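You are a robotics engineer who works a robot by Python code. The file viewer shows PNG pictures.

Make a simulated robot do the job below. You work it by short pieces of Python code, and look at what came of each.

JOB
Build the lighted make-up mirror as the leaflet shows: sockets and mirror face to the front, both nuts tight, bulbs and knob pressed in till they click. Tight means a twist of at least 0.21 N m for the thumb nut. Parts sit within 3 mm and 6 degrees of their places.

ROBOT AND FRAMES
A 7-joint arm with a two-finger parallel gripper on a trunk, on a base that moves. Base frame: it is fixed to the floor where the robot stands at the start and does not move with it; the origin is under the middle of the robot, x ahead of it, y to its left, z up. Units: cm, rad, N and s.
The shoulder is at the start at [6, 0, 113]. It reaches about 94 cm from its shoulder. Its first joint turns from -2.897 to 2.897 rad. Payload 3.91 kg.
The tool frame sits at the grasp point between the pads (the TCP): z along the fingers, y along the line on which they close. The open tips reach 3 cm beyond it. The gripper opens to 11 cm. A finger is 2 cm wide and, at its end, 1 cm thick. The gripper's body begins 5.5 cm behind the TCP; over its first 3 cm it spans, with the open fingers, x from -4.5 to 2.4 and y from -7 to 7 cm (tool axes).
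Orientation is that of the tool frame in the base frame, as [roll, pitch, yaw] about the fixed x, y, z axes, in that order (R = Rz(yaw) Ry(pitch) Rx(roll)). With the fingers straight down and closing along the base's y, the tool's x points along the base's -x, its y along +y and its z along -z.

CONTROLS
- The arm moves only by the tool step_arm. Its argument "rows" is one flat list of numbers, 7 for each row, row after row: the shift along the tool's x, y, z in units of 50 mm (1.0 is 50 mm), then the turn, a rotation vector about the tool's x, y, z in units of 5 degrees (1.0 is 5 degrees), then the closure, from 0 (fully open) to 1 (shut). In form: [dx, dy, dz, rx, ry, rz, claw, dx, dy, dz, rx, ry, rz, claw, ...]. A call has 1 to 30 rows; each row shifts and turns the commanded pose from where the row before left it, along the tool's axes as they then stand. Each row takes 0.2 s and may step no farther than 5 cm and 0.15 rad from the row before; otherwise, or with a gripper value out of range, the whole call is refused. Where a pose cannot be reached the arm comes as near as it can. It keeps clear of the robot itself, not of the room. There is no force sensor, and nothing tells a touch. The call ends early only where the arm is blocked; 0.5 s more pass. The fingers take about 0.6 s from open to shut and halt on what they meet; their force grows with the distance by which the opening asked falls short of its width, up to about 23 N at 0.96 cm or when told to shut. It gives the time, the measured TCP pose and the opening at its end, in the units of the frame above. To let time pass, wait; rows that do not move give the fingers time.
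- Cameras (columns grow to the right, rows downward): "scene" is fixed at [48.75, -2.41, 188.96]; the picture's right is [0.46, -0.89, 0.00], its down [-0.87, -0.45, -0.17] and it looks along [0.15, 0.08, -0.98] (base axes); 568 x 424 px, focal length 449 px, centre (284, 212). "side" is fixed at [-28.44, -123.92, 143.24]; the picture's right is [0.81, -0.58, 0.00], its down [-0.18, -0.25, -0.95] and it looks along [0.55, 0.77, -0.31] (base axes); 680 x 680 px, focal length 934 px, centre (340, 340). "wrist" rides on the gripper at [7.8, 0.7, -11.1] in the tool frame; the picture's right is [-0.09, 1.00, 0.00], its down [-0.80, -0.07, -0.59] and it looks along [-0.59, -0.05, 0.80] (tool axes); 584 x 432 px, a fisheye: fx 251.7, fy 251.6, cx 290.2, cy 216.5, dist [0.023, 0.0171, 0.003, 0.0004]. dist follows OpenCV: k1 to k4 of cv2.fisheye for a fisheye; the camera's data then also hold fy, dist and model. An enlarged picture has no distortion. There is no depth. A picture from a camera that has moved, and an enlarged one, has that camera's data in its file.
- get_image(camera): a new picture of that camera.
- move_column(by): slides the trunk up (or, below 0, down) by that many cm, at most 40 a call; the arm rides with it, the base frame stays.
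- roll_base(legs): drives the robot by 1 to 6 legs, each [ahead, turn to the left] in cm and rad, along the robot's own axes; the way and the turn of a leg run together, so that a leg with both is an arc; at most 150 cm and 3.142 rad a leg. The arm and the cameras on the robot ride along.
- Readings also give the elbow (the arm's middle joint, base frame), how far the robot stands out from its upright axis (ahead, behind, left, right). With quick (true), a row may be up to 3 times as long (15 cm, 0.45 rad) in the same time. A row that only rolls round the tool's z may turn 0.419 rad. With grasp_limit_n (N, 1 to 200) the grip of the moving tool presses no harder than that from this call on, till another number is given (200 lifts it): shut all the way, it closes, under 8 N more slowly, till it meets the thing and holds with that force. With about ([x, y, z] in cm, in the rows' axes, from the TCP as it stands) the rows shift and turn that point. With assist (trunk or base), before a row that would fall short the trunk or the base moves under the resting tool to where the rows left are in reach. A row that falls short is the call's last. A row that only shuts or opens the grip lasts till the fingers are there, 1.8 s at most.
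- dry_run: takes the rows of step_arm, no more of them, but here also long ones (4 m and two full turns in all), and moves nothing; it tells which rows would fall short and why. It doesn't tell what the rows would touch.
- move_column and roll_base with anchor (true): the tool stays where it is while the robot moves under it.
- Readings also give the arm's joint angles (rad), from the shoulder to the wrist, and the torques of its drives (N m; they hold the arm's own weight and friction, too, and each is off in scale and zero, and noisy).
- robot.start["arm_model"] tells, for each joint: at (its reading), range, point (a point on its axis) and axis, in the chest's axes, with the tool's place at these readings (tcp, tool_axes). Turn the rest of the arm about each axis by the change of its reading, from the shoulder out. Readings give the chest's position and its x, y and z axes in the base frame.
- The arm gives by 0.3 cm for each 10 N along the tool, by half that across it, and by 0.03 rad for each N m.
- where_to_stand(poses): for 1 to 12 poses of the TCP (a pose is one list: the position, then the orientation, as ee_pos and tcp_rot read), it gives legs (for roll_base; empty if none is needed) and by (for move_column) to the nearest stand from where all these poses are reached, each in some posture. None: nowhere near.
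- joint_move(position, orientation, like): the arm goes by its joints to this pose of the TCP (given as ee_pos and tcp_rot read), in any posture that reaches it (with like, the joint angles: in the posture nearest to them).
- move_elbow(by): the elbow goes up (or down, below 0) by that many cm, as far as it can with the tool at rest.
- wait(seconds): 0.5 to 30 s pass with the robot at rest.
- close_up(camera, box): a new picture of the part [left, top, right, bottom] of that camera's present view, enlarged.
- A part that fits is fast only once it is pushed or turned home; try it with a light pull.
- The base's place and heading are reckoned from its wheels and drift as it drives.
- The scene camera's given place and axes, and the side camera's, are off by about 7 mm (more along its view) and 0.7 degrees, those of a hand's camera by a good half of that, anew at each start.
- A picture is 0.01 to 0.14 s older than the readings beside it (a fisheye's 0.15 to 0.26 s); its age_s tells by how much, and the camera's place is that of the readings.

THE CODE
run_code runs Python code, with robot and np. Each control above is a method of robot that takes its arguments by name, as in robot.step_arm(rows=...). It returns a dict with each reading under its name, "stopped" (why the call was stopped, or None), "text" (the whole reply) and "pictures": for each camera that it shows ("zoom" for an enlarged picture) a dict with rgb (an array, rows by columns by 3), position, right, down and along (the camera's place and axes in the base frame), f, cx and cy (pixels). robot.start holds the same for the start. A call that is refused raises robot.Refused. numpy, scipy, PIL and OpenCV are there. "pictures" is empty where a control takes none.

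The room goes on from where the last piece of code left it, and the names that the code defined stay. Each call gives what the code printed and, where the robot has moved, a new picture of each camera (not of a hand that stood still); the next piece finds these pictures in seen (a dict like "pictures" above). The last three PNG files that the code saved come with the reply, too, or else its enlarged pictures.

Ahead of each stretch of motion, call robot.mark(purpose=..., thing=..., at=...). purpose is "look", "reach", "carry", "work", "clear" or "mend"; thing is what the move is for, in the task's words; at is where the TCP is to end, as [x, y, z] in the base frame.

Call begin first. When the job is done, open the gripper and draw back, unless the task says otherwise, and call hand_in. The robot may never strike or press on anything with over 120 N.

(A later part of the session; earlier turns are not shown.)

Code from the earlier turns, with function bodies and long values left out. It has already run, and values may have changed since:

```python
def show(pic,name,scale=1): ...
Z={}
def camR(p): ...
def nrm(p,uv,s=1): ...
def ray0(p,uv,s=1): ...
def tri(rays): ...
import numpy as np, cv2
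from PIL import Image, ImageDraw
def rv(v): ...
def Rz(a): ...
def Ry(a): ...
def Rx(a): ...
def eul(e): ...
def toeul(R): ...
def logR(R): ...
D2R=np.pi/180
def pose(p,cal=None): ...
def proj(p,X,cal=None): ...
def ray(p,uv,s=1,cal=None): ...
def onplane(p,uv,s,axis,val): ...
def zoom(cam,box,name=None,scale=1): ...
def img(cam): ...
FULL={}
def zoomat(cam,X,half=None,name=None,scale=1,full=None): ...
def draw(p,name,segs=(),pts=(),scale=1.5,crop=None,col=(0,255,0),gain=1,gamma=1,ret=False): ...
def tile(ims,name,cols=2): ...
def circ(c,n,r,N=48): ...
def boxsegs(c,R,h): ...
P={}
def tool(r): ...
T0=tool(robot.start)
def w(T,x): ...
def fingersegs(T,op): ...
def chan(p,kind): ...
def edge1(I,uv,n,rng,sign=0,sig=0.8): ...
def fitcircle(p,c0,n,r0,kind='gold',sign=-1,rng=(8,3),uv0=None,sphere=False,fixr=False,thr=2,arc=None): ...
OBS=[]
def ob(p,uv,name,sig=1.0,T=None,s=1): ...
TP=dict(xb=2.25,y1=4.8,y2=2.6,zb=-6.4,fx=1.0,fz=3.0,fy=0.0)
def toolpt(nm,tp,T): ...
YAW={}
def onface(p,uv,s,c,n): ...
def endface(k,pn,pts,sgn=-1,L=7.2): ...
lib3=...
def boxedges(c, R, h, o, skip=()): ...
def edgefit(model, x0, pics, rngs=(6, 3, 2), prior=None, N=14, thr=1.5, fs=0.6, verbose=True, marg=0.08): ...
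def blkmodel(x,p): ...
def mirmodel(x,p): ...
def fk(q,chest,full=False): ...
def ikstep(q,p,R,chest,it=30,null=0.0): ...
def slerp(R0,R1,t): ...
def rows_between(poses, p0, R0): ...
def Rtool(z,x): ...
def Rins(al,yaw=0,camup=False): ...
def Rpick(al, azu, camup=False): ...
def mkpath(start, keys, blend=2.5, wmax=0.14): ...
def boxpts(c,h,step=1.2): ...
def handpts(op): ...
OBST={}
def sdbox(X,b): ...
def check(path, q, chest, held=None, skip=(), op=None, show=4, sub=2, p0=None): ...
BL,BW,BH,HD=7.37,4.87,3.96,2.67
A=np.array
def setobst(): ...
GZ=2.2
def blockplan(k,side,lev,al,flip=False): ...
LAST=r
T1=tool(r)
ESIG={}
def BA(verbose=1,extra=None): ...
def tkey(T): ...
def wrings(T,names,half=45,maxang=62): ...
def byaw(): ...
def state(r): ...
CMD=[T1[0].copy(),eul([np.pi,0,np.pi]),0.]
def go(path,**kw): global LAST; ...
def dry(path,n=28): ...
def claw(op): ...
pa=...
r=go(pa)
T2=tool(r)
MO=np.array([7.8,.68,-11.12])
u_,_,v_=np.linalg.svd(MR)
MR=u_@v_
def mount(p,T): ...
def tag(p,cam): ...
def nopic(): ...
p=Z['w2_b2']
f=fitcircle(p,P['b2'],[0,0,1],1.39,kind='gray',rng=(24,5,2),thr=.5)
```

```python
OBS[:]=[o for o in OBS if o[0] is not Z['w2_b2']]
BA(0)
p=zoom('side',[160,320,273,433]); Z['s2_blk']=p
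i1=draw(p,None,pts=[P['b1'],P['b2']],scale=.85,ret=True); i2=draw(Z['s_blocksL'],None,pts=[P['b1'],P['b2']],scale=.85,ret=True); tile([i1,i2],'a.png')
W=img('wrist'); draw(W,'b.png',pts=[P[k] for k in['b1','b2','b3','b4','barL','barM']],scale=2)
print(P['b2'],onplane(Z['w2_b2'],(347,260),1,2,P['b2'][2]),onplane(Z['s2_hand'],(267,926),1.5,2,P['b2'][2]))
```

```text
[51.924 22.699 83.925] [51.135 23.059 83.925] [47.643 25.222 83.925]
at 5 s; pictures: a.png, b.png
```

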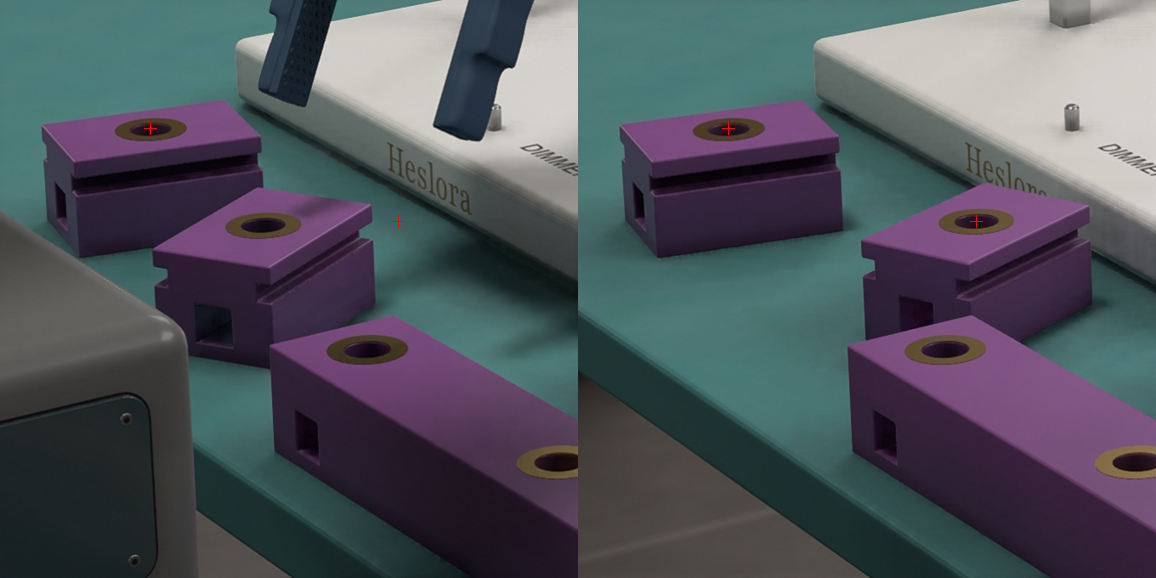

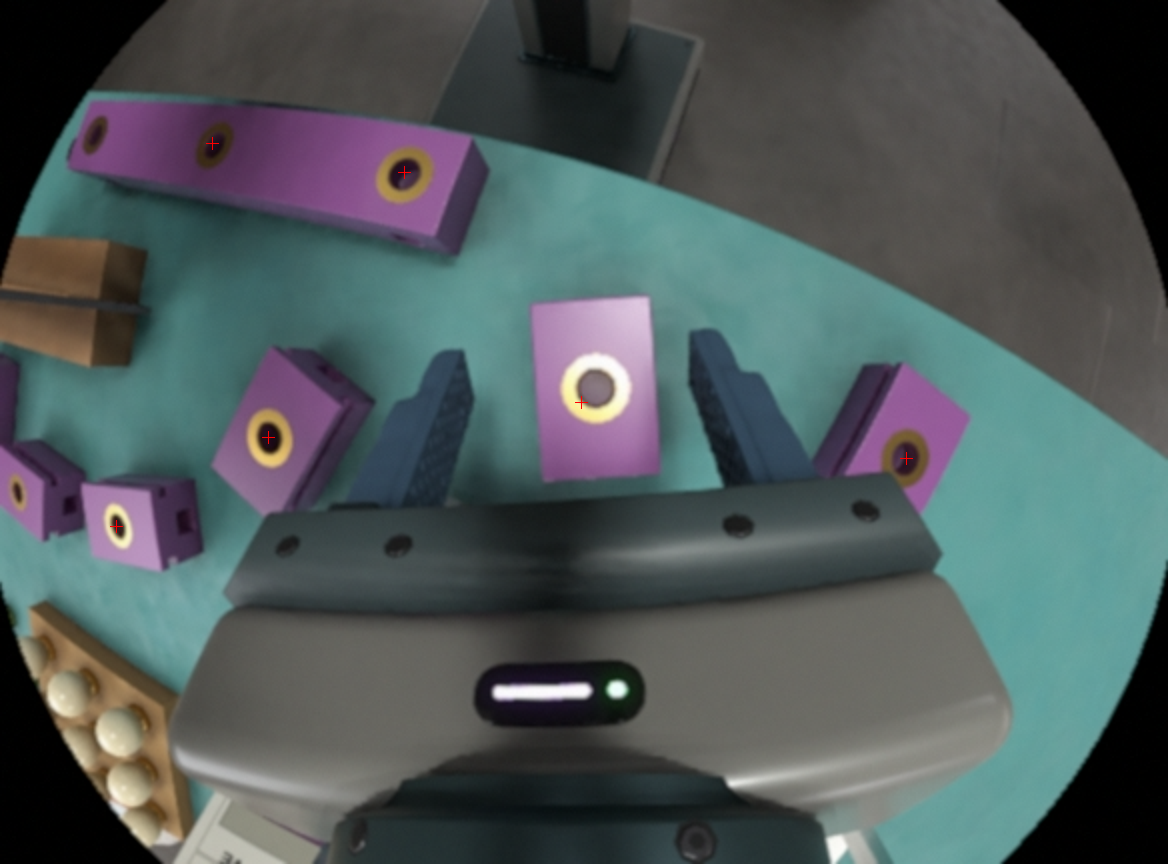

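```python
r=robot.wait(seconds=1); LAST=r; print(r['clock'],r['ee_pos'],r['tcp_rot']); T2b=tool(r)
p=zoom('side',[160,320,273,433]); Z['s2_blk']=p
draw(p,'a.png',pts=[P['b1'],P['b2']],scale=.85)
```

```text
5.8 [51.93, 22.91, 90.99] [-3.139, -0.524, -2.738]
at 6 s; pictures: scene, wrist, side, a.png
```

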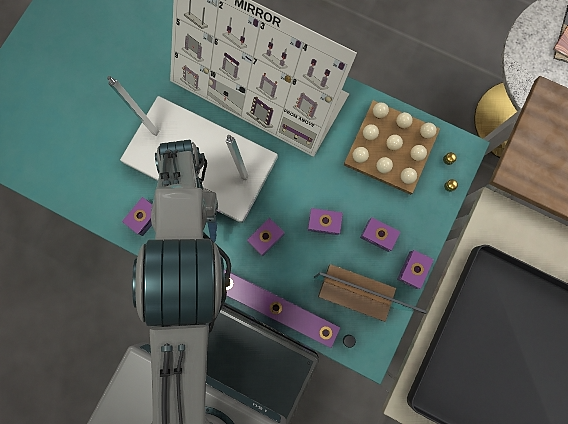

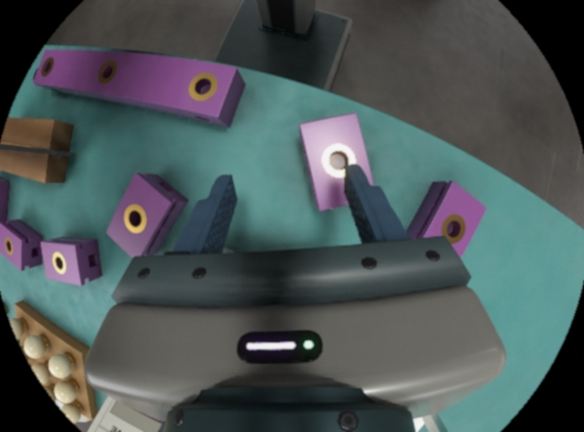

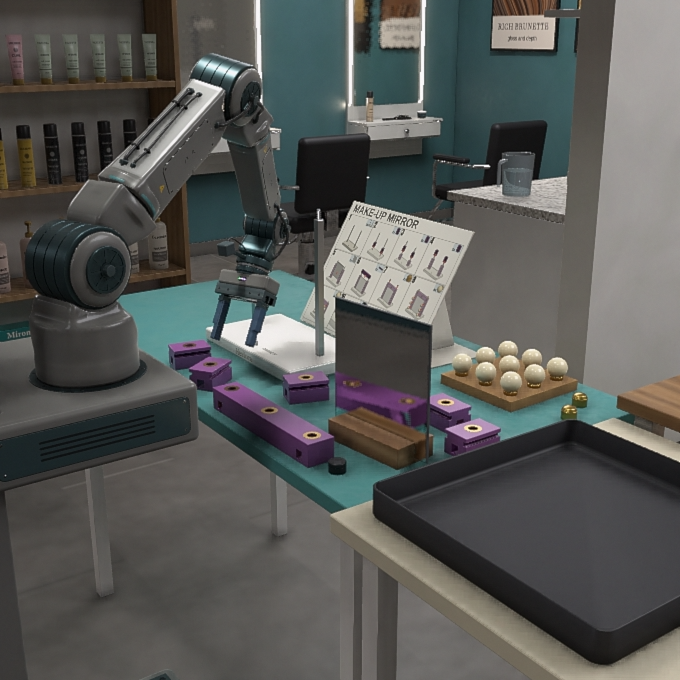

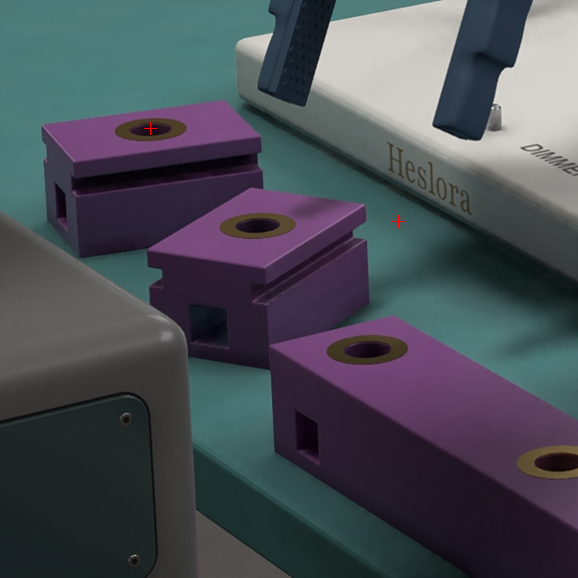

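```python
old=[(o[2],onplane(o[0],o[1],1,2,P['b1'][2])-P[o[2]]) for o in OBS if o[0]['cam']=='wrist' and o[4] is None and tkey(o[0]['T'])==tkey(T2)]; print(old)
OBS[:]=[o for o in OBS if not(o[0]['cam']=='wrist' and o[4] is None and tkey(o[0]['T'])==tkey(T2))]
OBS[:]=[(o[0],o[1],o[2],o[3],T2b) if (o[4] is T2) else o for o in OBS]
wrings(T2b,['b1','b3','barL','barM','b4'])
OBS[:]=[(o[0],o[1],'b2old',o[3],o[4]) if o[2]=='b2' else o for o in OBS]; P['b2old']=P['b2'].copy()
P['b2']=onplane(Z['s2_blk'],(257,226),.85,2,P['b1'][2]); print(P['b2'])
f=fitcircle(Z['s2_blk'],P['b2'],[0,0,1],1.38,rng=(4,2)); print(f); ob('s2_blk',f['uv'],'b2',.4)
Z['w2_b2']=p=zoomat('wrist',P['b2'],half=60)
f=fitcircle(p,P['b2'],[0,0,1],1.39,kind='gray',rng=(10,4,2),thr=1); print(f); ob(p,f['uv'],'b2',.7)
BA(); zt=P['b1'][2]
def blk(k,pics,yaw0,rngs=(8,4,2)):
    def m(x,p): return [e for e in boxedges(A([x[0],x[1],zt-BH/2]),Rz(x[2]),[BL/2,BW/2,BH/2],pose(p)[0]) if not e[3]]
    x=edgefit(m,[*P[k][:2],yaw0],pics,rngs=rngs); print(k,x[:2]-P[k][:2],np.degrees(x[2])); return x,m
x,m=blk('b2',[Z['s2_blk'],p],27*D2R,(16,8,4,2)); 
tile([draw(pp,None,segs=[e[:2] for e in m(x,pp)],scale=.85,ret=True) for pp in(Z['s2_blk'],p)],'a.png')
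```

```text
[('b1', array([ 0.025, -0.095,  0.   ])), ('b3', array([-0.003,  0.014, -0.005])), ('barL', array([ 0.045,  0.007, -0.005])), ('barM', array([ 0.044,  0.056, -0.002])), ('b4', array([-0.036,  0.054,  0.002]))]
b1 [-0.047  0.051  0.   ] 1.387 62
b3 [-0.039  0.067  0.   ] 1.396 72
barL [-0.046  0.053  0.   ] 1.391 72
barM [-0.046  0.055  0.   ] 1.384 72
b4 [-0.037  0.051  0.   ] 1.4 72
[47.431 25.308 83.922]
{'uv': array([303.143, 265.496]), 'c': array([47.468, 25.326, 83.922]), 'r': np.float64(1.3896067076877985), 'res': np.float64(0.0028330440488401054), 'n': 72}
{'uv': array([270.061, 320.258]), 'c': array([47.425, 25.367, 83.922]), 'r': np.float64(1.397785471422639), 'res': np.float64(0.001454405636244216), 'n': 65}
cost 18.0 262
{'scene': array([-0.134, -0.477,  1.168, -0.004,  0.012, -0.015]), 'side': array([ 0.162, -0.007, -0.468,  0.001,  0.003, -0.001]), 'wrist': array([ 0.023,  0.176,  0.024, -0.005, -0.004, -0.002])}
{'xb': 2.284, 'y1': 4.596, 'y2': 2.521, 'zb': -6.402, 'fx': 0.971, 'fz': 2.997, 'fy': 0.069}
b1 [49.302 37.793 83.929] [0.049 0.059 0.059]
b2 [47.443 25.38  83.931] [0.042 0.045 0.059]
b6 [ 67.064 -25.622  83.933] [0.056 0.062 0.059]
barM [44.721 -0.586 83.931] [0.037 0.036 0.058]
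bulb11 [92.28  -8.474 84.18 ] [0.079 0.067 0.066]
footR [68.836 20.087 82.946] [0.059 0.058 0.086]
pin [61.746 32.591 83.89 ] [0.086 0.116 0.089]
postL [ 68.989  45.062 111.787] [0.068 0.074 0.063]
postR [ 68.835  20.089 111.789] [0.056 0.055 0.062]
E (35.94, -16.34, 115.3) [-0.128  0.059  0.008] [-1.  -2.   1.4]
E (44.85, -16.34, 115.35) [-0.017 -0.01  -0.045] [0.5 0.3 0.2]
E (51.93, 22.91, 90.99) [0.016 0.009 0.046] [0.2 0.1 0. ]
  n 140 med 0.49 inl 0.78
b2 [ 0.052 -0.003] 31.919673203109742
at 6 s; pictures: a.png
```

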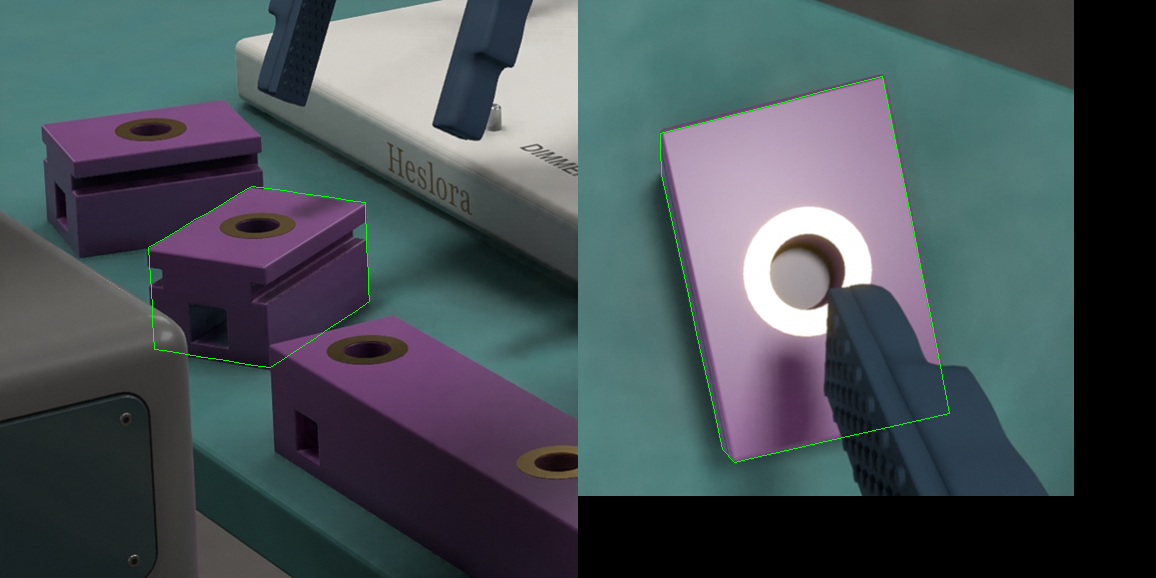

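```python
BL,BW,BH,HD=7.4,4.9,3.99,2.69; YAW['b2']=x[2]; BY=byaw(); ZB=82.95; ZS=111.79
setobst()
def blockplan(k,side,lev,al,flip=False):
    az=YAW[k]+(np.pi if flip else 0); Rp=Rpick(al,az); cb=P[k]-[0,0,BH/2]; pp=cb-Rp[:,2]*GZ
    Ri=Rins(al,BY); c=A([*P['post'+side][:2],0])-Rz(BY)[:,0]*(HD-BH/2)
    hov=c+[0,0,ZS+.8+BL/2]-Ri[:,2]*GZ; seat=c+[0,0,ZB+BL*(lev-.5)]-Ri[:,2]*GZ
    held=(boxpts([0,0,0],A([BL,BW,BH])/2)@Rz(az).T+cb-pp)@Rp
    return dict(Rp=Rp,pp=pp,Ri=Ri,hov=hov,seat=seat,held=held,k=k,side=side,lev=lev,al=al)
def hold(pa,n=1,c=None): return pa+[(pa[-1][0],pa[-1][1],pa[-1][2] if c is None else c)]*n
def Q(): return np.array(LAST['joint angles'])
ch=np.array([9.,-.03,112.98])
b=blockplan('b2','R',1,30*D2R)
pa=mkpath(CMD,[(b['pp']+[0,0,5.5],b['Rp'],None,3),(b['pp'],None,None,2)],blend=2); pa=hold(pa,1,1)
check(pa[:-1],Q(),ch)
robot.mark(purpose='reach',thing='first side block',at=[float(v) for v in b['pp']])
r=go(pa); T3=tool(r); nopic()
```

```text
rows 7 ikerr 0.0001 q [-0.41  1.    0.32  1.71 -0.26  1.01  0.3 ] margin 0.83 j 4 maxstep 0.04
    [(0.8, 'finger', 'table', 6), (1.05, 'finger', 'b2', 6), (2.43, 'body', 'b1', 6), (3.63, 'body', 'base', 6)]
t 8.3 pos [48.46 26.07 83.92] err [0.08 0.11 0.08] rot [-0.6  0.1 -0.2] op 4.99 q [-0.41  1.    0.31  1.71 -0.26  1.    0.3 ]
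at 8 s; pictures: scene, wrist, side, z.png
```

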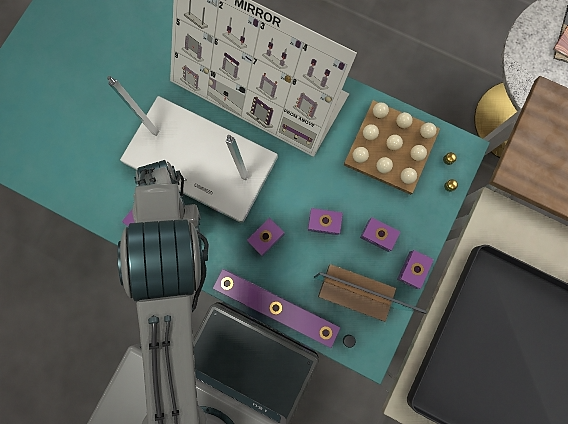

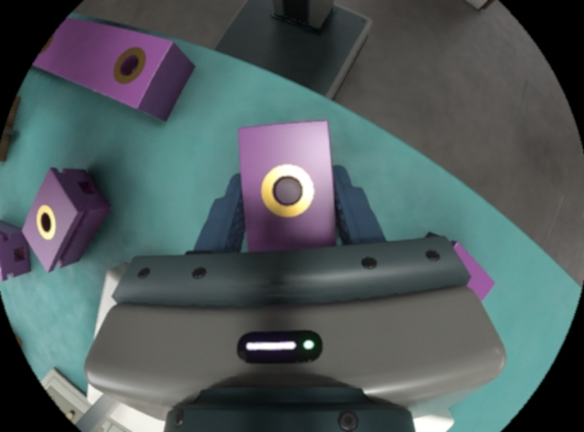

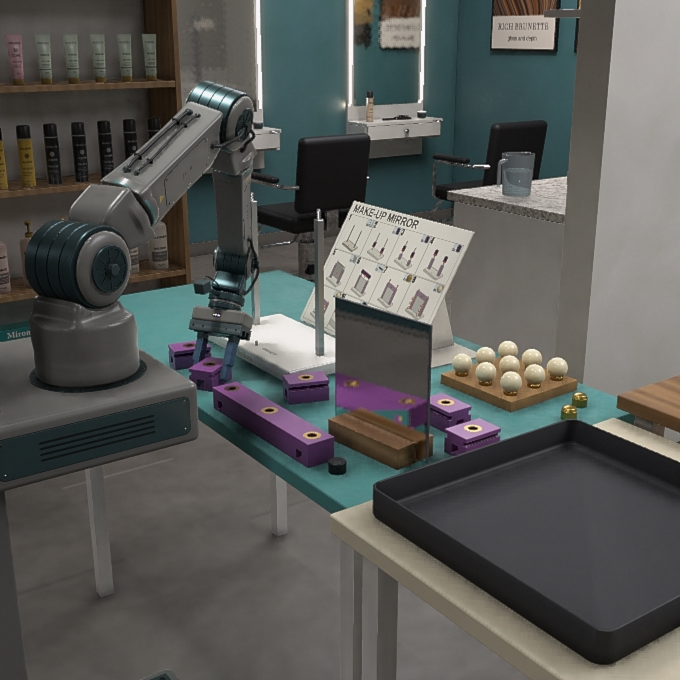

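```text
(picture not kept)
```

```python
def inhand(b,name='a.png',x0=None):
    # block frame: x along the hole (up when placed), z out of the socket face; origin at the ring centre
    T=tool(LAST); FULL['wrist']=img('wrist')
    Rb0=b['Rp'].T@Rz(YAW[b['k']]+b.get('flip',0)*np.pi); c0=A([0,0,GZ])+Rb0[:,2]*BH/2
    p=zoomat('wrist',w(T,c0+Rb0@[-.5,0,0]),half=80)
    def m(x,p):
        R=T[1]@Rb0@rv(x[3:6]); c=w(T,c0+Rb0@x[:3]); f=lambda a,b_:c+R@[a,b_,0]; l=BL/2-.03;h=x[6]/2
        S=[(f(-l,-h),f(-l,h)),(f(-l,-h),f(-.8,-h)),(f(-l,h),f(-.8,h))]
        for rr in(1.4,x[7]):
            t=np.linspace(0,2*np.pi,33); S+=[(f(rr*np.cos(t[i]),rr*np.sin(t[i])),f(rr*np.cos(t[i+1]),rr*np.sin(t[i+1]))) for i in range(32)]
        return S
    f=fitcircle(p,w(T,c0),T[1]@Rb0[:,2],1.4,kind='gray',rng=(25,6,2),thr=1); o=pose(p)[0]; c=o+(f['c']-o)*1.4/f['r']
    print('ring n',f['n'],'r',round(f['r'],3),'offset(blk axes)',(((c-T[0])@T[1])-c0)@Rb0,'on nominal plane',(((f['c']-T[0])@T[1])-c0)@Rb0)
    return p,f
p,f=inhand(b); draw(p,'a.png',segs=[circ(f['c'],[0,0,1],f['r'])]+boxsegs(A([*f['c'][:2],P['b1'][2]-BH/2]),Rz(YAW['b2']),A([BL,BW,BH])/2),scale=1.3)
del OBST['b2']; h=b['hov']
pa=mkpath(CMD,[(b['pp']+[0,0,5],None,1,3),(A([50,23,101]),slerp(b['Rp'],b['Ri'],.3),1,4.5),(h+[-5,0,2],slerp(b['Rp'],b['Ri'],.9),1,4.5),(h,b['Ri'],1,2.5)])
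q=check(pa,Q(),ch,held=b['held'],op=5,skip=[('held','table')]); pb=mkpath(pa[-1],[(b['seat'],None,1,2)]); check(pb,q,ch,op=5); dry(pa+pb)
```

```text
ring n 72 r 1.397 offset(blk axes) [ 0.116  0.005 -0.026] on nominal plane [ 0.116  0.006 -0.   ]
  rows 17 ikerr 0.0 q [-0.59  0.21 -0.05  2.14 -1.91  0.49  2.26] margin 0.4 j 4 maxstep 0.29
    [(0.79, 'held', 'postR', 16), (1.14, 'finger', 'table', 0), (2.75, 'body', 'b1', 0), (3.71, 'finger', 'postR', 16)]
  rows 18 ikerr 0.0001 q [-0.44  0.94  0.12  2.14 -2.56  1.04  3.  ] margin 0.0 j 7 maxstep 0.09
    [(1.83, 'finger', 'postR', 17), (2.45, 'finger', 'base', 17), (4.44, 'body', 'postR', 7), (4.81, 'cam', 'table', 17)]
dry: every row is in reach
at 8 s; pictures: scene, wrist, side, a.png
```

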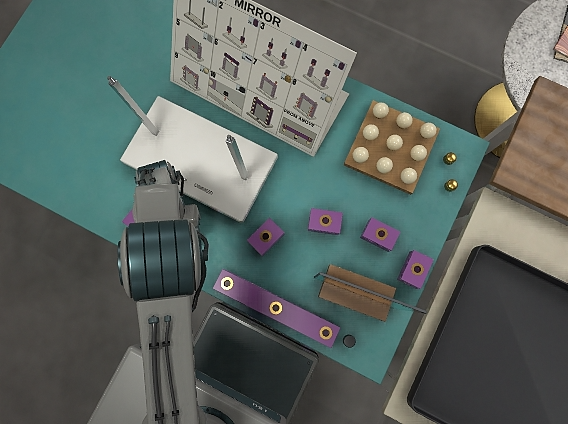

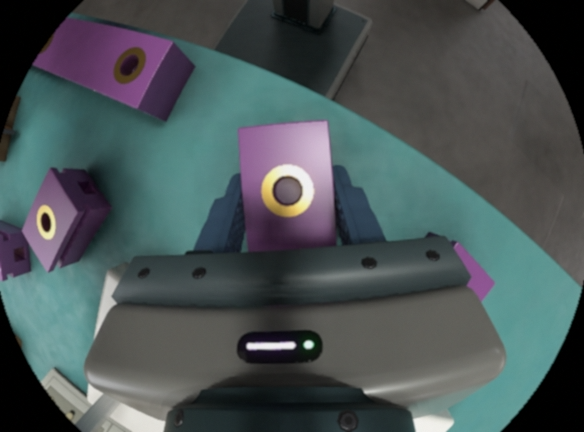

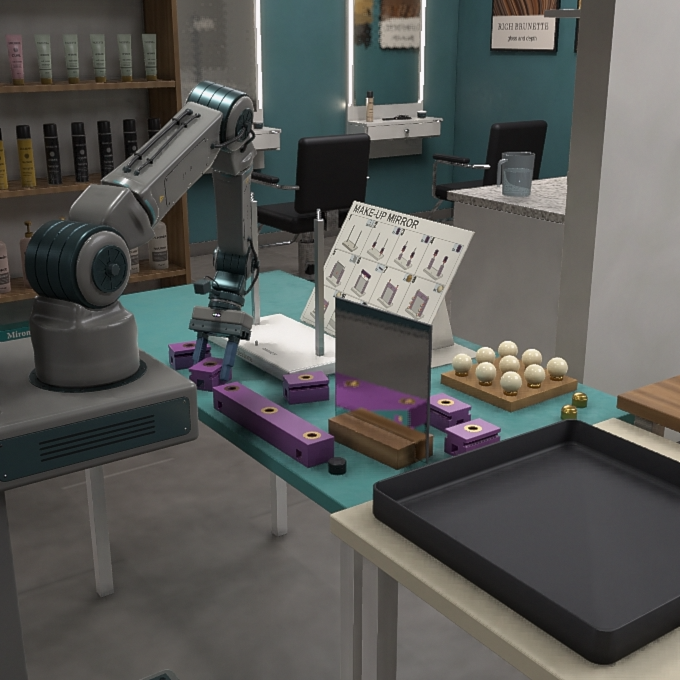

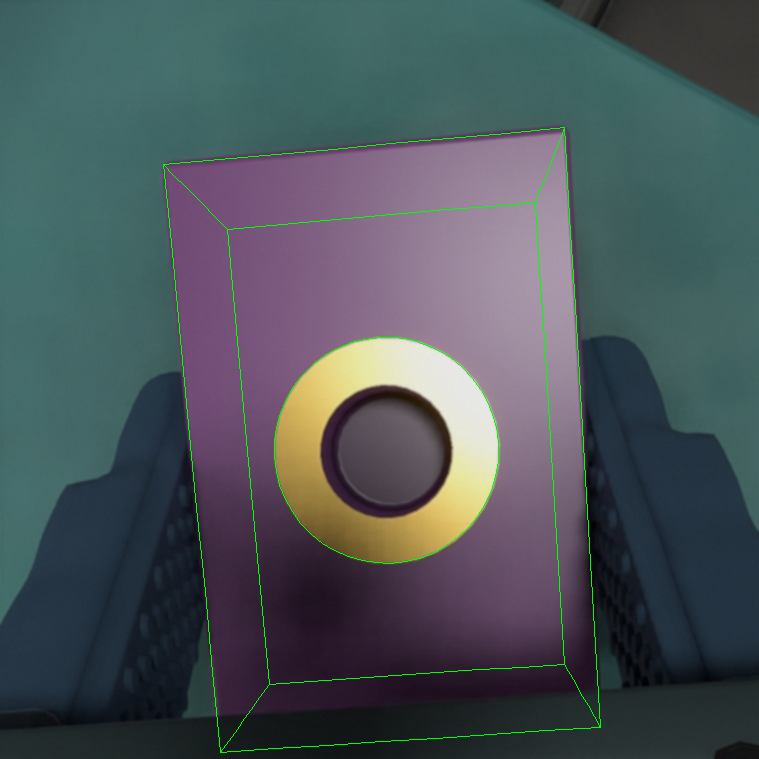

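```python
for yw,pm in[(35,42),(42,40),(48,40)]:
    pa=mkpath(CMD,[(b['pp']+[0,0,5],None,1,3),(A([54,24,106]),Rins(pm*D2R,yw*D2R),1,4.5),(h+[-5,0,2],Rins(27*D2R,8*D2R),1,4.5),(h,b['Ri'],1,2.5)])
    q=check(pa,Q(),ch,held=b['held'],op=5,skip=[('held','table')]); pb=mkpath(pa[-1],[(b['seat'],None,1,2)]); check(pb,q,ch,op=5)
```

```text
rows 20 ikerr 0.0001 q [-1.23  0.27 -0.78  2.14  1.17 -0.33 -0.73] margin 0.11 j 4 maxstep 0.36
    [(0.79, 'held', 'postR', 19), (1.14, 'finger', 'table', 0), (2.75, 'body', 'b1', 0), (3.71, 'finger', 'postR', 19)]
  rows 18 ikerr 0.0001 q [-0.81  0.96 -0.3   2.14  0.53 -0.86  0.2 ] margin 0.34 j 4 maxstep 0.12
    [(1.83, 'finger', 'postR', 17), (2.45, 'finger', 'base', 17), (4.44, 'body', 'postR', 7), (4.81, 'cam', 'table', 17)]
  rows 21 ikerr 0.0001 q [-0.58  0.21 -0.04  2.14  1.23 -0.49 -0.89] margin 0.1 j 4 maxstep 0.34
    [(0.79, 'held', 'postR', 20), (1.14, 'finger', 'table', 0), (2.75, 'body', 'b1', 0), (3.71, 'finger', 'postR', 20)]
  rows 18 ikerr 0.0 q [-0.48  0.93  0.07  2.14  0.58 -1.02 -0.1 ] margin 0.34 j 4 maxstep 0.09
    [(1.83, 'finger', 'postR', 17), (2.45, 'finger', 'base', 17), (4.44, 'body', 'postR', 7), (4.81, 'cam', 'table', 17)]
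  rows 22 ikerr 0.0 q [-0.21  0.22  0.37  2.14  1.24 -0.57 -0.94] margin 0.11 j 4 maxstep 0.33
    [(0.79, 'held', 'postR', 21), (1.13, 'finger', 'table', 0), (2.75, 'body', 'b1', 0), (3.71, 'finger', 'postR', 21)]
  rows 18 ikerr 0.0 q [-0.24  0.97  0.33  2.14  0.58 -1.13 -0.3 ] margin 0.34 j 4 maxstep 0.07
    [(1.83, 'finger', 'postR', 17), (2.45, 'finger', 'base', 17), (4.44, 'body', 'postR', 7), (4.81, 'cam', 'table', 17)]
at 8 s; pictures: none, as the robot has not moved
```

```python
pa=mkpath(CMD,[(b['pp']+[0,0,5],None,1,3),(A([54,24,106]),Rins(40*D2R,44*D2R),1,4.5),(h+[-5,0,2],Rins(27*D2R,8*D2R),1,4.5),(h,b['Ri'],1,2.5)])
robot.mark(purpose='carry',thing='first side block onto the right post',at=[float(v) for v in b['seat']])
r=go(hold(pa,2)); T4=tool(r)
def blkpose(T,b,off=(0,0,0)):
    Rb0=b['Rp'].T@Rz(YAW[b['k']]+b.get('flip',0)*np.pi); return w(T,A([0,0,GZ])+Rb0@off),T[1]@Rb0
def postsegs(s,z0=104):
    X=P['post'+s]; return boxsegs(A([X[0],X[1],(109.9+z0)/2]),Rz(BY),[.67,.67,(109.9-z0)/2])+[circ(X,[0,0,1],.3)]
c,Rb=blkpose(T4,b,[.116,0,0]); FULL['wrist']=img('wrist')
ps=zoomat('side',c-[0,0,2],half=40); pw=zoomat('wrist',c-[0,0,3],half=70); pt=zoomat('scene',c+[0,0,3],half=28)
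sg=boxsegs(c,Rb,A([BL,BW,BH])/2)+postsegs('R')
draw(ps,'a.png',segs=sg,scale=1.4,gamma=.8); draw(pw,'b.png',segs=sg,scale=1.4,gamma=.8); draw(pt,'c.png',segs=sg,scale=1.4,gamma=.8)
```

```text
t 13.2 pos [ 66.3   20.36 117.34] err [ 0.07  0.26 -0.05] rot [-1.3 -0.8 -0.7] op 4.99 q [-0.45  0.21  0.11  2.14  1.25 -0.53 -0.92]
at 13 s; pictures: scene, wrist, side, a.png, b.png, c.png
```

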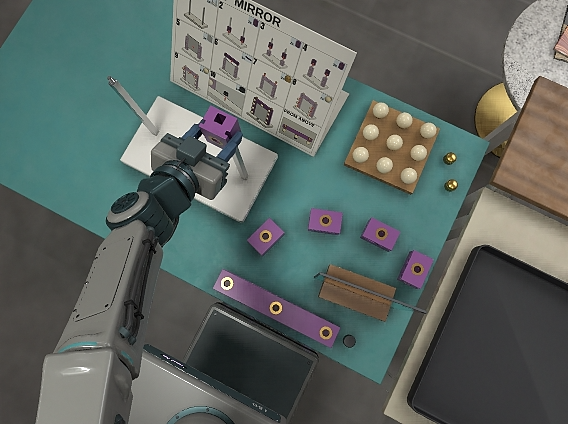

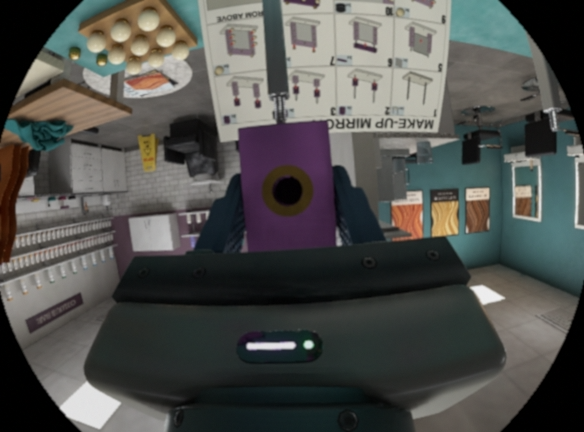

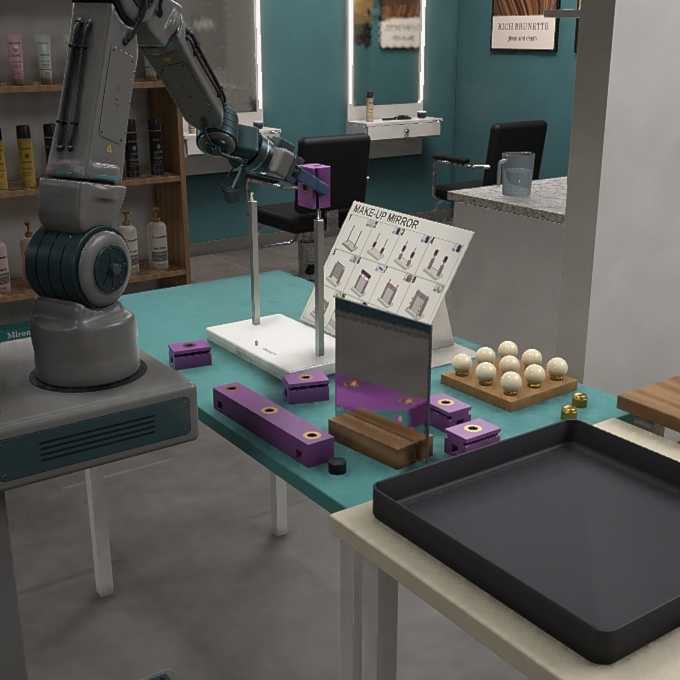

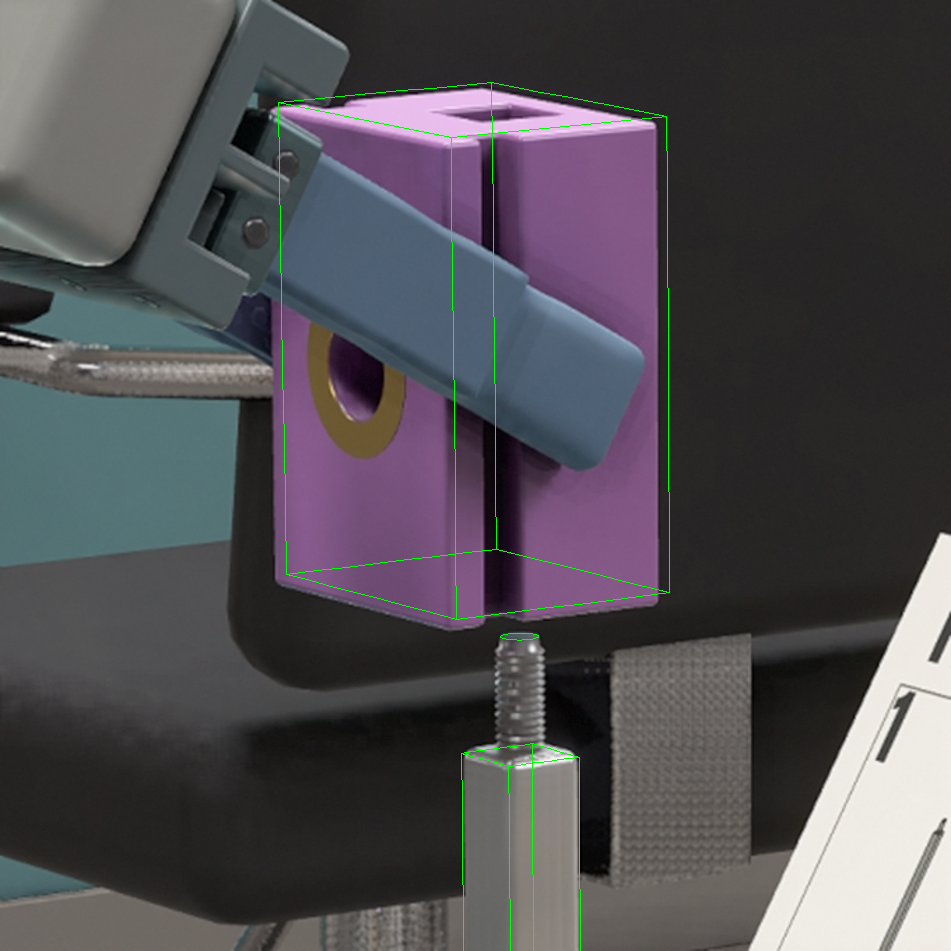

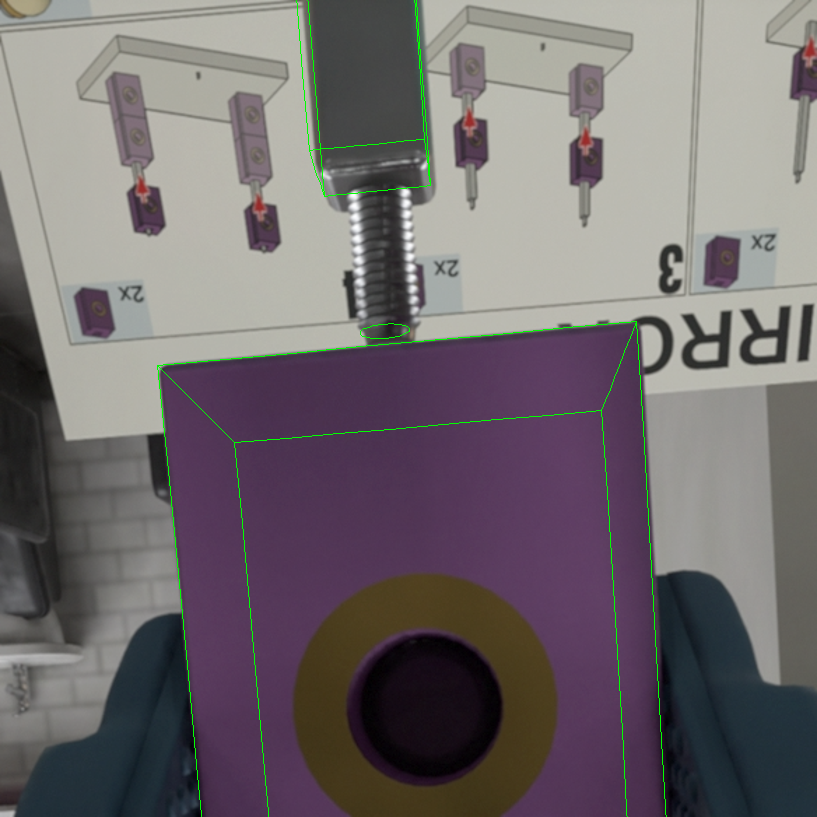

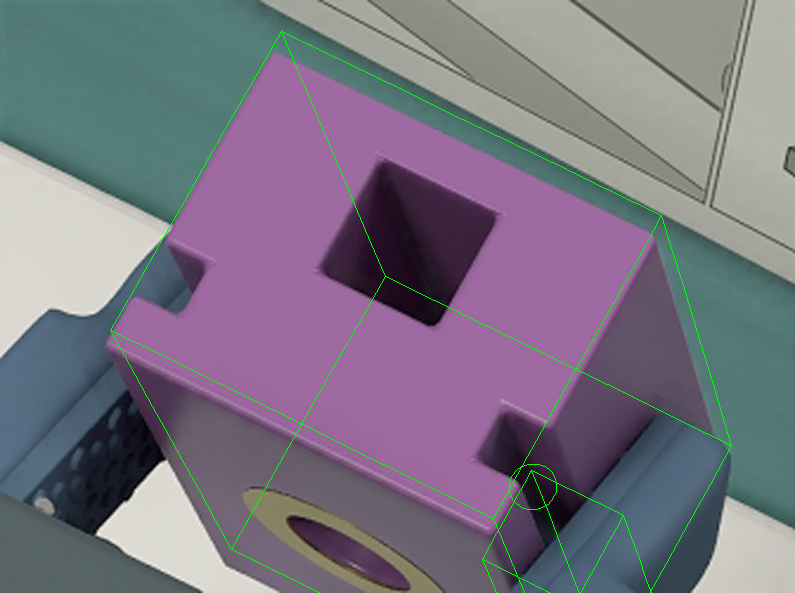

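```python
lib7=r'''
def sil(c,R,h,o,r=.1,only=None):
    # silhouette edges of a box with rounded edges
    h=np.asarray(h,float); ol=(o-c)@R; S=[]
    for i in range(3):
        if only is not None and i not in only: continue
        j,k=(i+1)%3,(i+2)%3
        for a in(-1,1):
            for b in(-1,1):
                if (a*ol[j]>h[j])!=(b*ol[k]>h[k]):
                    p=np.zeros(3);p[j]=a*(h[j]-r);p[k]=b*(h[k]-r); d=ol-p; n=np.zeros(3); n[j],n[k]=d[k],-d[j]; n/=np.linalg.norm(n)
                    if n[j]*a+n[k]*b<0: n=-n
                    p=p+r*n; q=p.copy();p[i]=-h[i];q[i]=h[i]; S.append((c+R@p,c+R@q))
    return S
def fixsil(c0,R0,h,o,r=.1,only=None):
    # the same, frozen in the body's frame (so that the list keeps its length)
    return [((a-c0)@R0,(b-c0)@R0) for a,b in sil(c0,R0,h,o,r,only)]
def ringsegs(c,R,r,n=16):
    t=np.linspace(0,2*np.pi,n+1); rr=r/np.cos(np.pi/n)**.66; X=c+rr*(np.cos(t)[:,None]*R[:,0]+np.sin(t)[:,None]*R[:,1]); return list(zip(X[:-1],X[1:]))
ZSH=110.0
def hoverfit(b,off=(0,0,0),names='abc',pics=None):
    T=tool(LAST); c0,R0=blkpose(T,b,off); FULL['wrist']=img('wrist'); s=b['side']; h=A([BL,BW,BH])/2
    ps=zoomat('side',c0-[0,0,2],half=40); pw=zoomat('wrist',c0-[0,0,4],half=85); pt=zoomat('scene',c0+[0,0,3],half=28)
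    X=P['post'+s]; pc=A([X[0],X[1],ZSH-3.2]); ph=[.67,.67,3]
    FS={}
    for p in(ps,pw,pt):
        S=fixsil(c0,R0,h,pose(p)[0])
        if p is pw: S=[e for e in S if max(e[0][0],e[1][0])<3 or abs(e[0][0]-e[1][0])>1]; S=[(a,b_ if abs(a[0]-b_[0])<1 else a+(b_-a)*.4) for a,b_ in S]+ringsegs(A([0,0,BH/2]),np.eye(3),1.4)
        if p is pt:
            S=[e for e in S if min(e[0][0],e[1][0])>3]; q=[A([BL/2,u*HW,BH/2-HD+v*HW]) for u,v in[(-1,-1),(1,-1),(1,1),(-1,1)]]; S+=[(q[i],q[(i+1)%4]) for i in range(4)]
        FS[id(p)]=S
    PS={id(p):sil(pc,Rz(BY),ph,pose(p)[0],only=[2]) for p in(ps,pw)}
    def m(x,p):
        c=c0+x[:3]; R=rv(x[3:6])@R0; S=[(c+R@a,c+R@b_) for a,b_ in FS[id(p)]]
        if p is not pt: S+=[(a+[x[12],x[13],0],b_+[x[12],x[13],0]) for a,b_ in PS[id(p)]]
        if p is pw: E=rv(x[9:12]); S=[tuple(T[0]+E.T@(v-T[0]-x[6:9]) for v in e) for e in S]
        return S
    pr=lambda x:np.concatenate([x[:3]/.5,x[3:6]/.02,x[6:9]/.3,x[9:12]/.003,x[12:14]/.02,(x[:3]-x[6:9])/.1])
    x=edgefit(m,np.zeros(14),[ps,pw,pt],rngs=(12,6,3,2),prior=pr,N=10)
    c=c0+x[:3]; R=rv(x[3:6])@R0; hole=c+R@[-BL/2,0,BH/2-HD]
    Rw=Rz(BY)@A([[0,0,-1],[0,R[1,1]/abs(R[1,1]),0],[1,0,0]]); er=logR(Rw@R.T)
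    d=A([*(X[:2]+x[12:14]-hole[:2]),0])
    print('block-vs-reading',x[:3],'tool',x[6:9],(x[9:12]*1000).round(1),'post',x[12:14]); print('hole bottom',hole,'need shift',d,'need rot mrad',(er*1000).round(1))
    tile([draw(p,None,segs=m(x,p),scale=sc,gamma=.8,ret=True) for p,sc in[(ps,.75),(pw,.87),(pt,.9)]],'a.png',3)
    return dict(x=x,c=c,R=R,hole=hole,d=d,er=er,ps=ps,pw=pw,pt=pt)
'''
open('lib7.py','w').write(lib7); exec(lib7); HW=.73
H=hoverfit(b,[.116,0,0])
for uv in[(384,160),(496,215),(433,326),(322,271),(275,52),(655,236),(205,263),(182,315),(510,413),(483,459),(549,425),(517,483)]: print(((onface(pt,uv,1.4,H['c']+H['R'][:,0]*BL/2,H['R'][:,0])-H['c'])@H['R'])[1:],end=' ')
```

```text
n 247 med 0.37 inl 0.87
block-vs-reading [-0.045  0.027 -0.038] tool [-0.236  0.024  0.036] [  0.1 -41.3   0.3] post [0.069 0.089]
hole bottom [ 68.692  20.394 112.592] need shift [ 0.212 -0.216  0.   ] need rot mrad [ -6.6 -44.2  -1.8]
[ 0.703 -1.075] [-0.738 -1.069] [-0.75  0.43] [0.676 0.421] [ 2.433 -1.663] [-2.45  -1.666] [1.89  0.939] [1.815 1.604] [-2.014  0.949] [-2.008  1.568] [-2.47   0.875] [-2.482  1.645]
at 13 s; pictures: a.png
```

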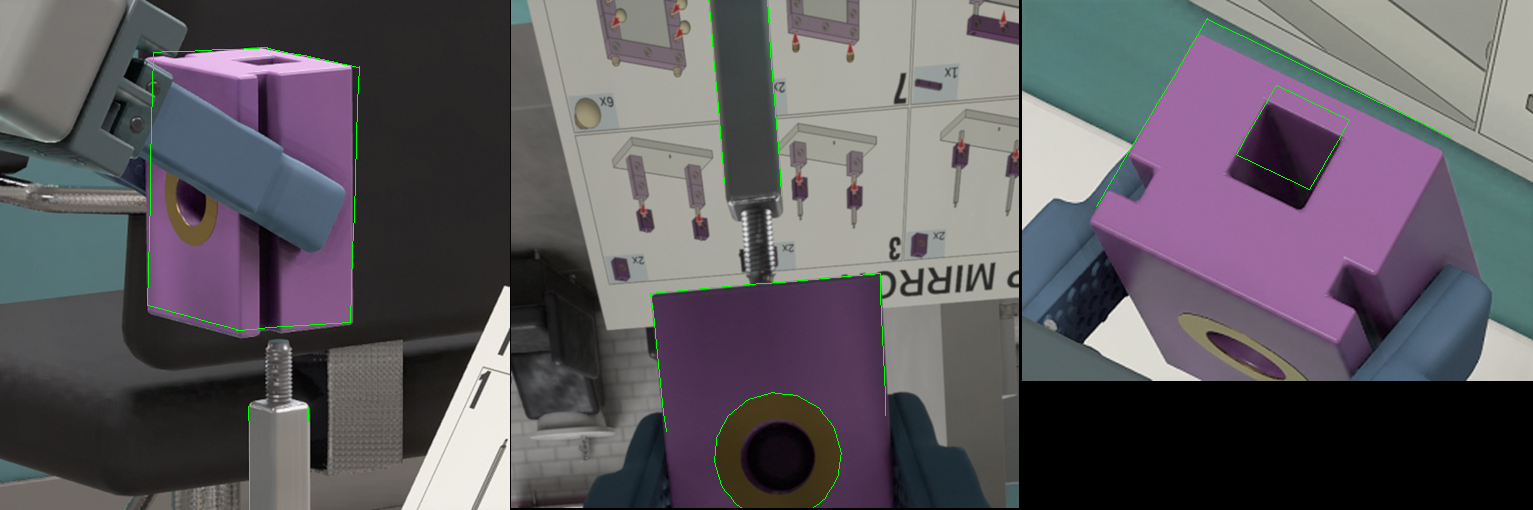

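```python
lib3=lib3.replace("return np.concatenate([r,prior(x)]) if prior else r","f_=max(fs,g/3); r=np.sign(r)*f_*np.sqrt(np.log1p((r/f_)**2))*(fs/f_)**.5\n            return np.concatenate([r,prior(x)]) if prior else r").replace("loss='cauchy',f_scale=fs,","")
exec(lib3); open('lib3.py','w').write(lib3)
lib7=lib7.replace("rngs=(12,6,3,2)","rngs=(16,10,6,3,2)").replace("x[3:6]/.02","x[3:6]/.008").replace("(x[:3]-x[6:9])/.1]","(x[:3]-x[6:9])/.05]").replace("x[12:14]/.02","x[12:14]/.01"); exec(lib7)
H=hoverfit(b,[.116,0,0])
for uv in[(384,160),(496,215),(433,326),(322,271),(275,52),(655,236),(205,263),(182,315),(510,413),(483,459),(549,425),(517,483)]: print(((onface(pt,uv,1.4,H['c']+H['R'][:,0]*BL/2,H['R'][:,0])-H['c'])@H['R'])[1:],end=' ')
```

```text
n 287 med 0.44 inl 1.0
block-vs-reading [-0.207  0.034 -0.074] tool [-0.301  0.011 -0.085] [-3.9 -1.5 -2.3] post [0.001 0.002]
hole bottom [ 68.707  20.416 112.586] need shift [ 0.129 -0.325  0.   ] need rot mrad [ -8.6   3.3 -12.5]
[ 0.685 -1.412] [-0.755 -1.392] [-0.729  0.086] [0.697 0.062] [ 2.396 -2.009] [-2.48  -1.963] [1.925 0.561] [1.868 1.219] [-1.981  0.611] [-1.959  1.222] [-2.439  0.542] [-2.431  1.303]
at 13 s; pictures: a.png
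```

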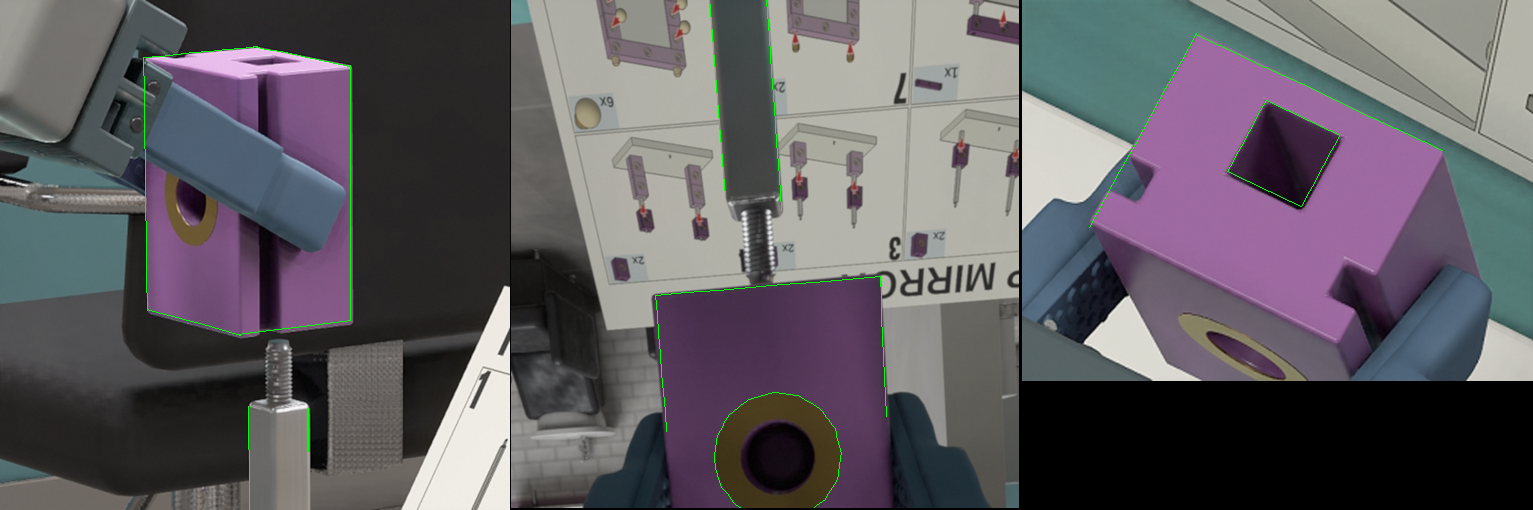

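```python
def sync():
    T=tool(LAST); CMD[0]=T[0].copy(); CMD[1]=T[1].copy()
def corrected(H,k=.7):
    sync(); E=rv(H['er']*k); hp=H['hole']
    return hp+E@(CMD[0]-hp)+H['d'],E@CMD[1]
p1,R1=corrected(H); zb=H['hole'][2]
pa=mkpath(CMD,[(p1-[0,0,.5],R1,1,.6),(p1-[0,0,zb-ZSH+.4],None,1,.8),(p1-[0,0,zb-ZSH+4],None,1,1.2)],blend=1.5)
r=go(hold(pa,1)); T5=tool(r); print(r['joint torques']); seatp=p1-[0,0,zb-ZB]
FULL['wrist']=img('wrist'); c,Rb=blkpose(T5,b,[.116,0,0])
ps=zoomat('side',c+[0,0,1],half=45); pb_=zoomat('side',P['footR']+[-4,4,0],half=57)
sg=boxsegs(c,Rb,A([BL,BW,BH])/2)+postsegs('R')
tile([draw(ps,None,segs=sg,scale=.85,gamma=.8,ret=True),draw(pb_,None,pts=[P['pin'],P['footR']],scale=.85,ret=True)],'a.png')
```

```text
t 15.3 pos [ 66.4   20.02 110.76] err [-0.04 -0.07 -0.  ] rot [ 5.1 -0.4  1. ] op 4.99 q [-0.43  0.34  0.13  2.2   0.98 -0.62 -0.61] 
[1.36, -15.29, -0.78, -5.87, -0.08, -1.29, 0.03]
at 15 s; pictures: scene, wrist, side, a.png
```

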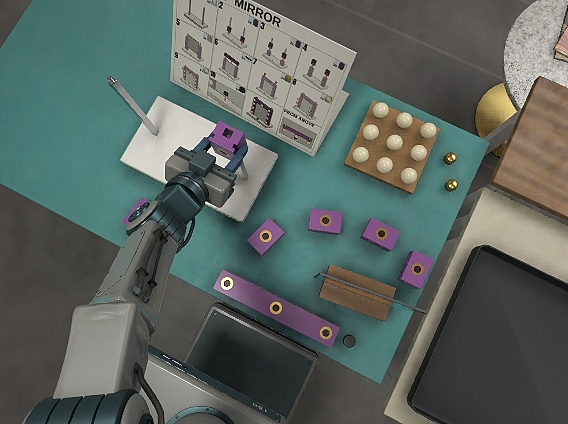

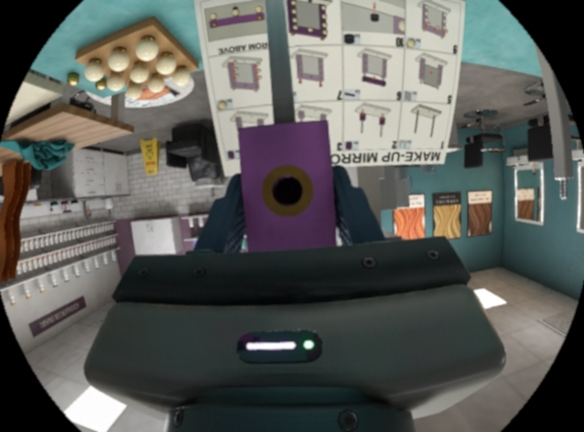

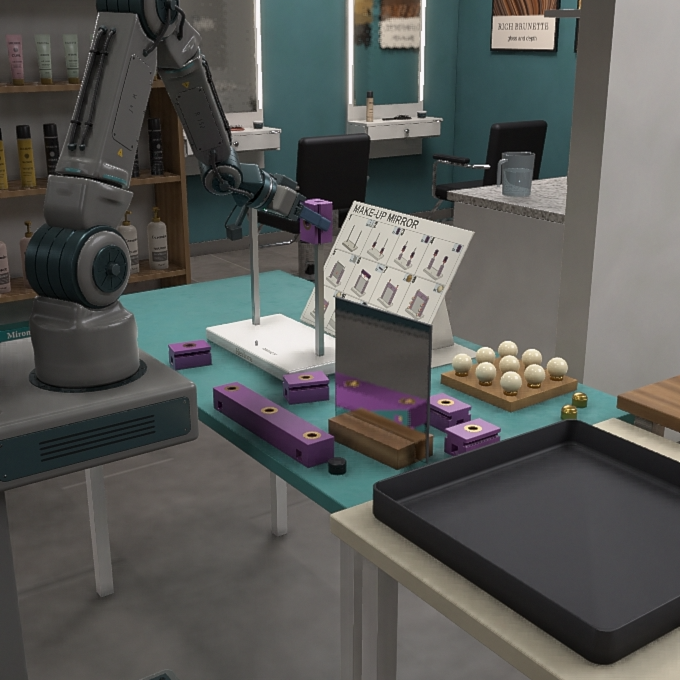

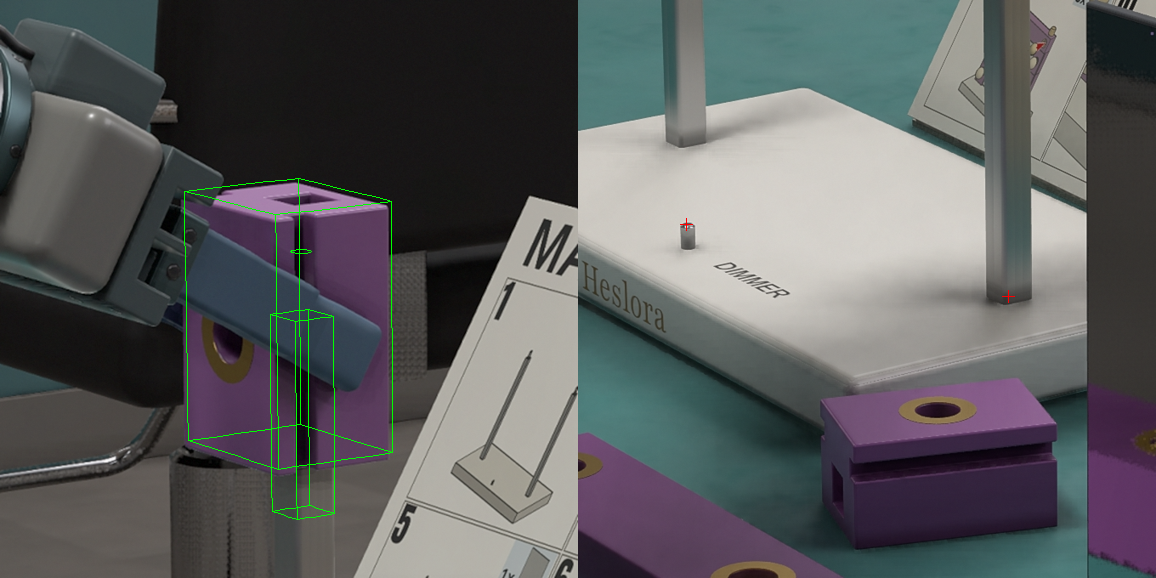

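```python
pa=mkpath(CMD,[(seatp+[0,0,1.5],None,1,2.5),(seatp+[0,0,.05],None,1,.8)],blend=2)
r=go(hold(pa,1)); T6=tool(r); print(r['joint torques'])
def seatview(b,off=(.116,0,0),name='a.png'):
    T=tool(LAST); X=P['post'+b['side']]; c=A([X[0],X[1],ZB+BL*(b['lev']-.5)])-Rz(BY)[:,0]*(HD-BH/2)
    FULL['wrist']=img('wrist'); ps=zoomat('side',c-[0,0,1],half=40); pw=zoomat('wrist',c-[0,0,4],half=70)
    sg=boxsegs(c,Rz(BY),A([BH,BW,BL])/2)
    tile([draw(ps,None,segs=sg,scale=.85,gamma=.7,ret=True),draw(pw,None,scale=.98,gamma=.7,ret=True)],name)
seatview(b)
```

```text
t 18.3 pos [66.47 20.16 87.75] err [ 0.03  0.07 -0.01] rot [ 4.1  5.7 -0.8] op 4.99 q [-0.41  0.94  0.15  2.13  0.59 -1.03 -0.17] 
[1.02, -19.84, 0.01, -1.54, 0.25, -1.09, -0.02]
at 18 s; pictures: scene, wrist, side, a.png
```

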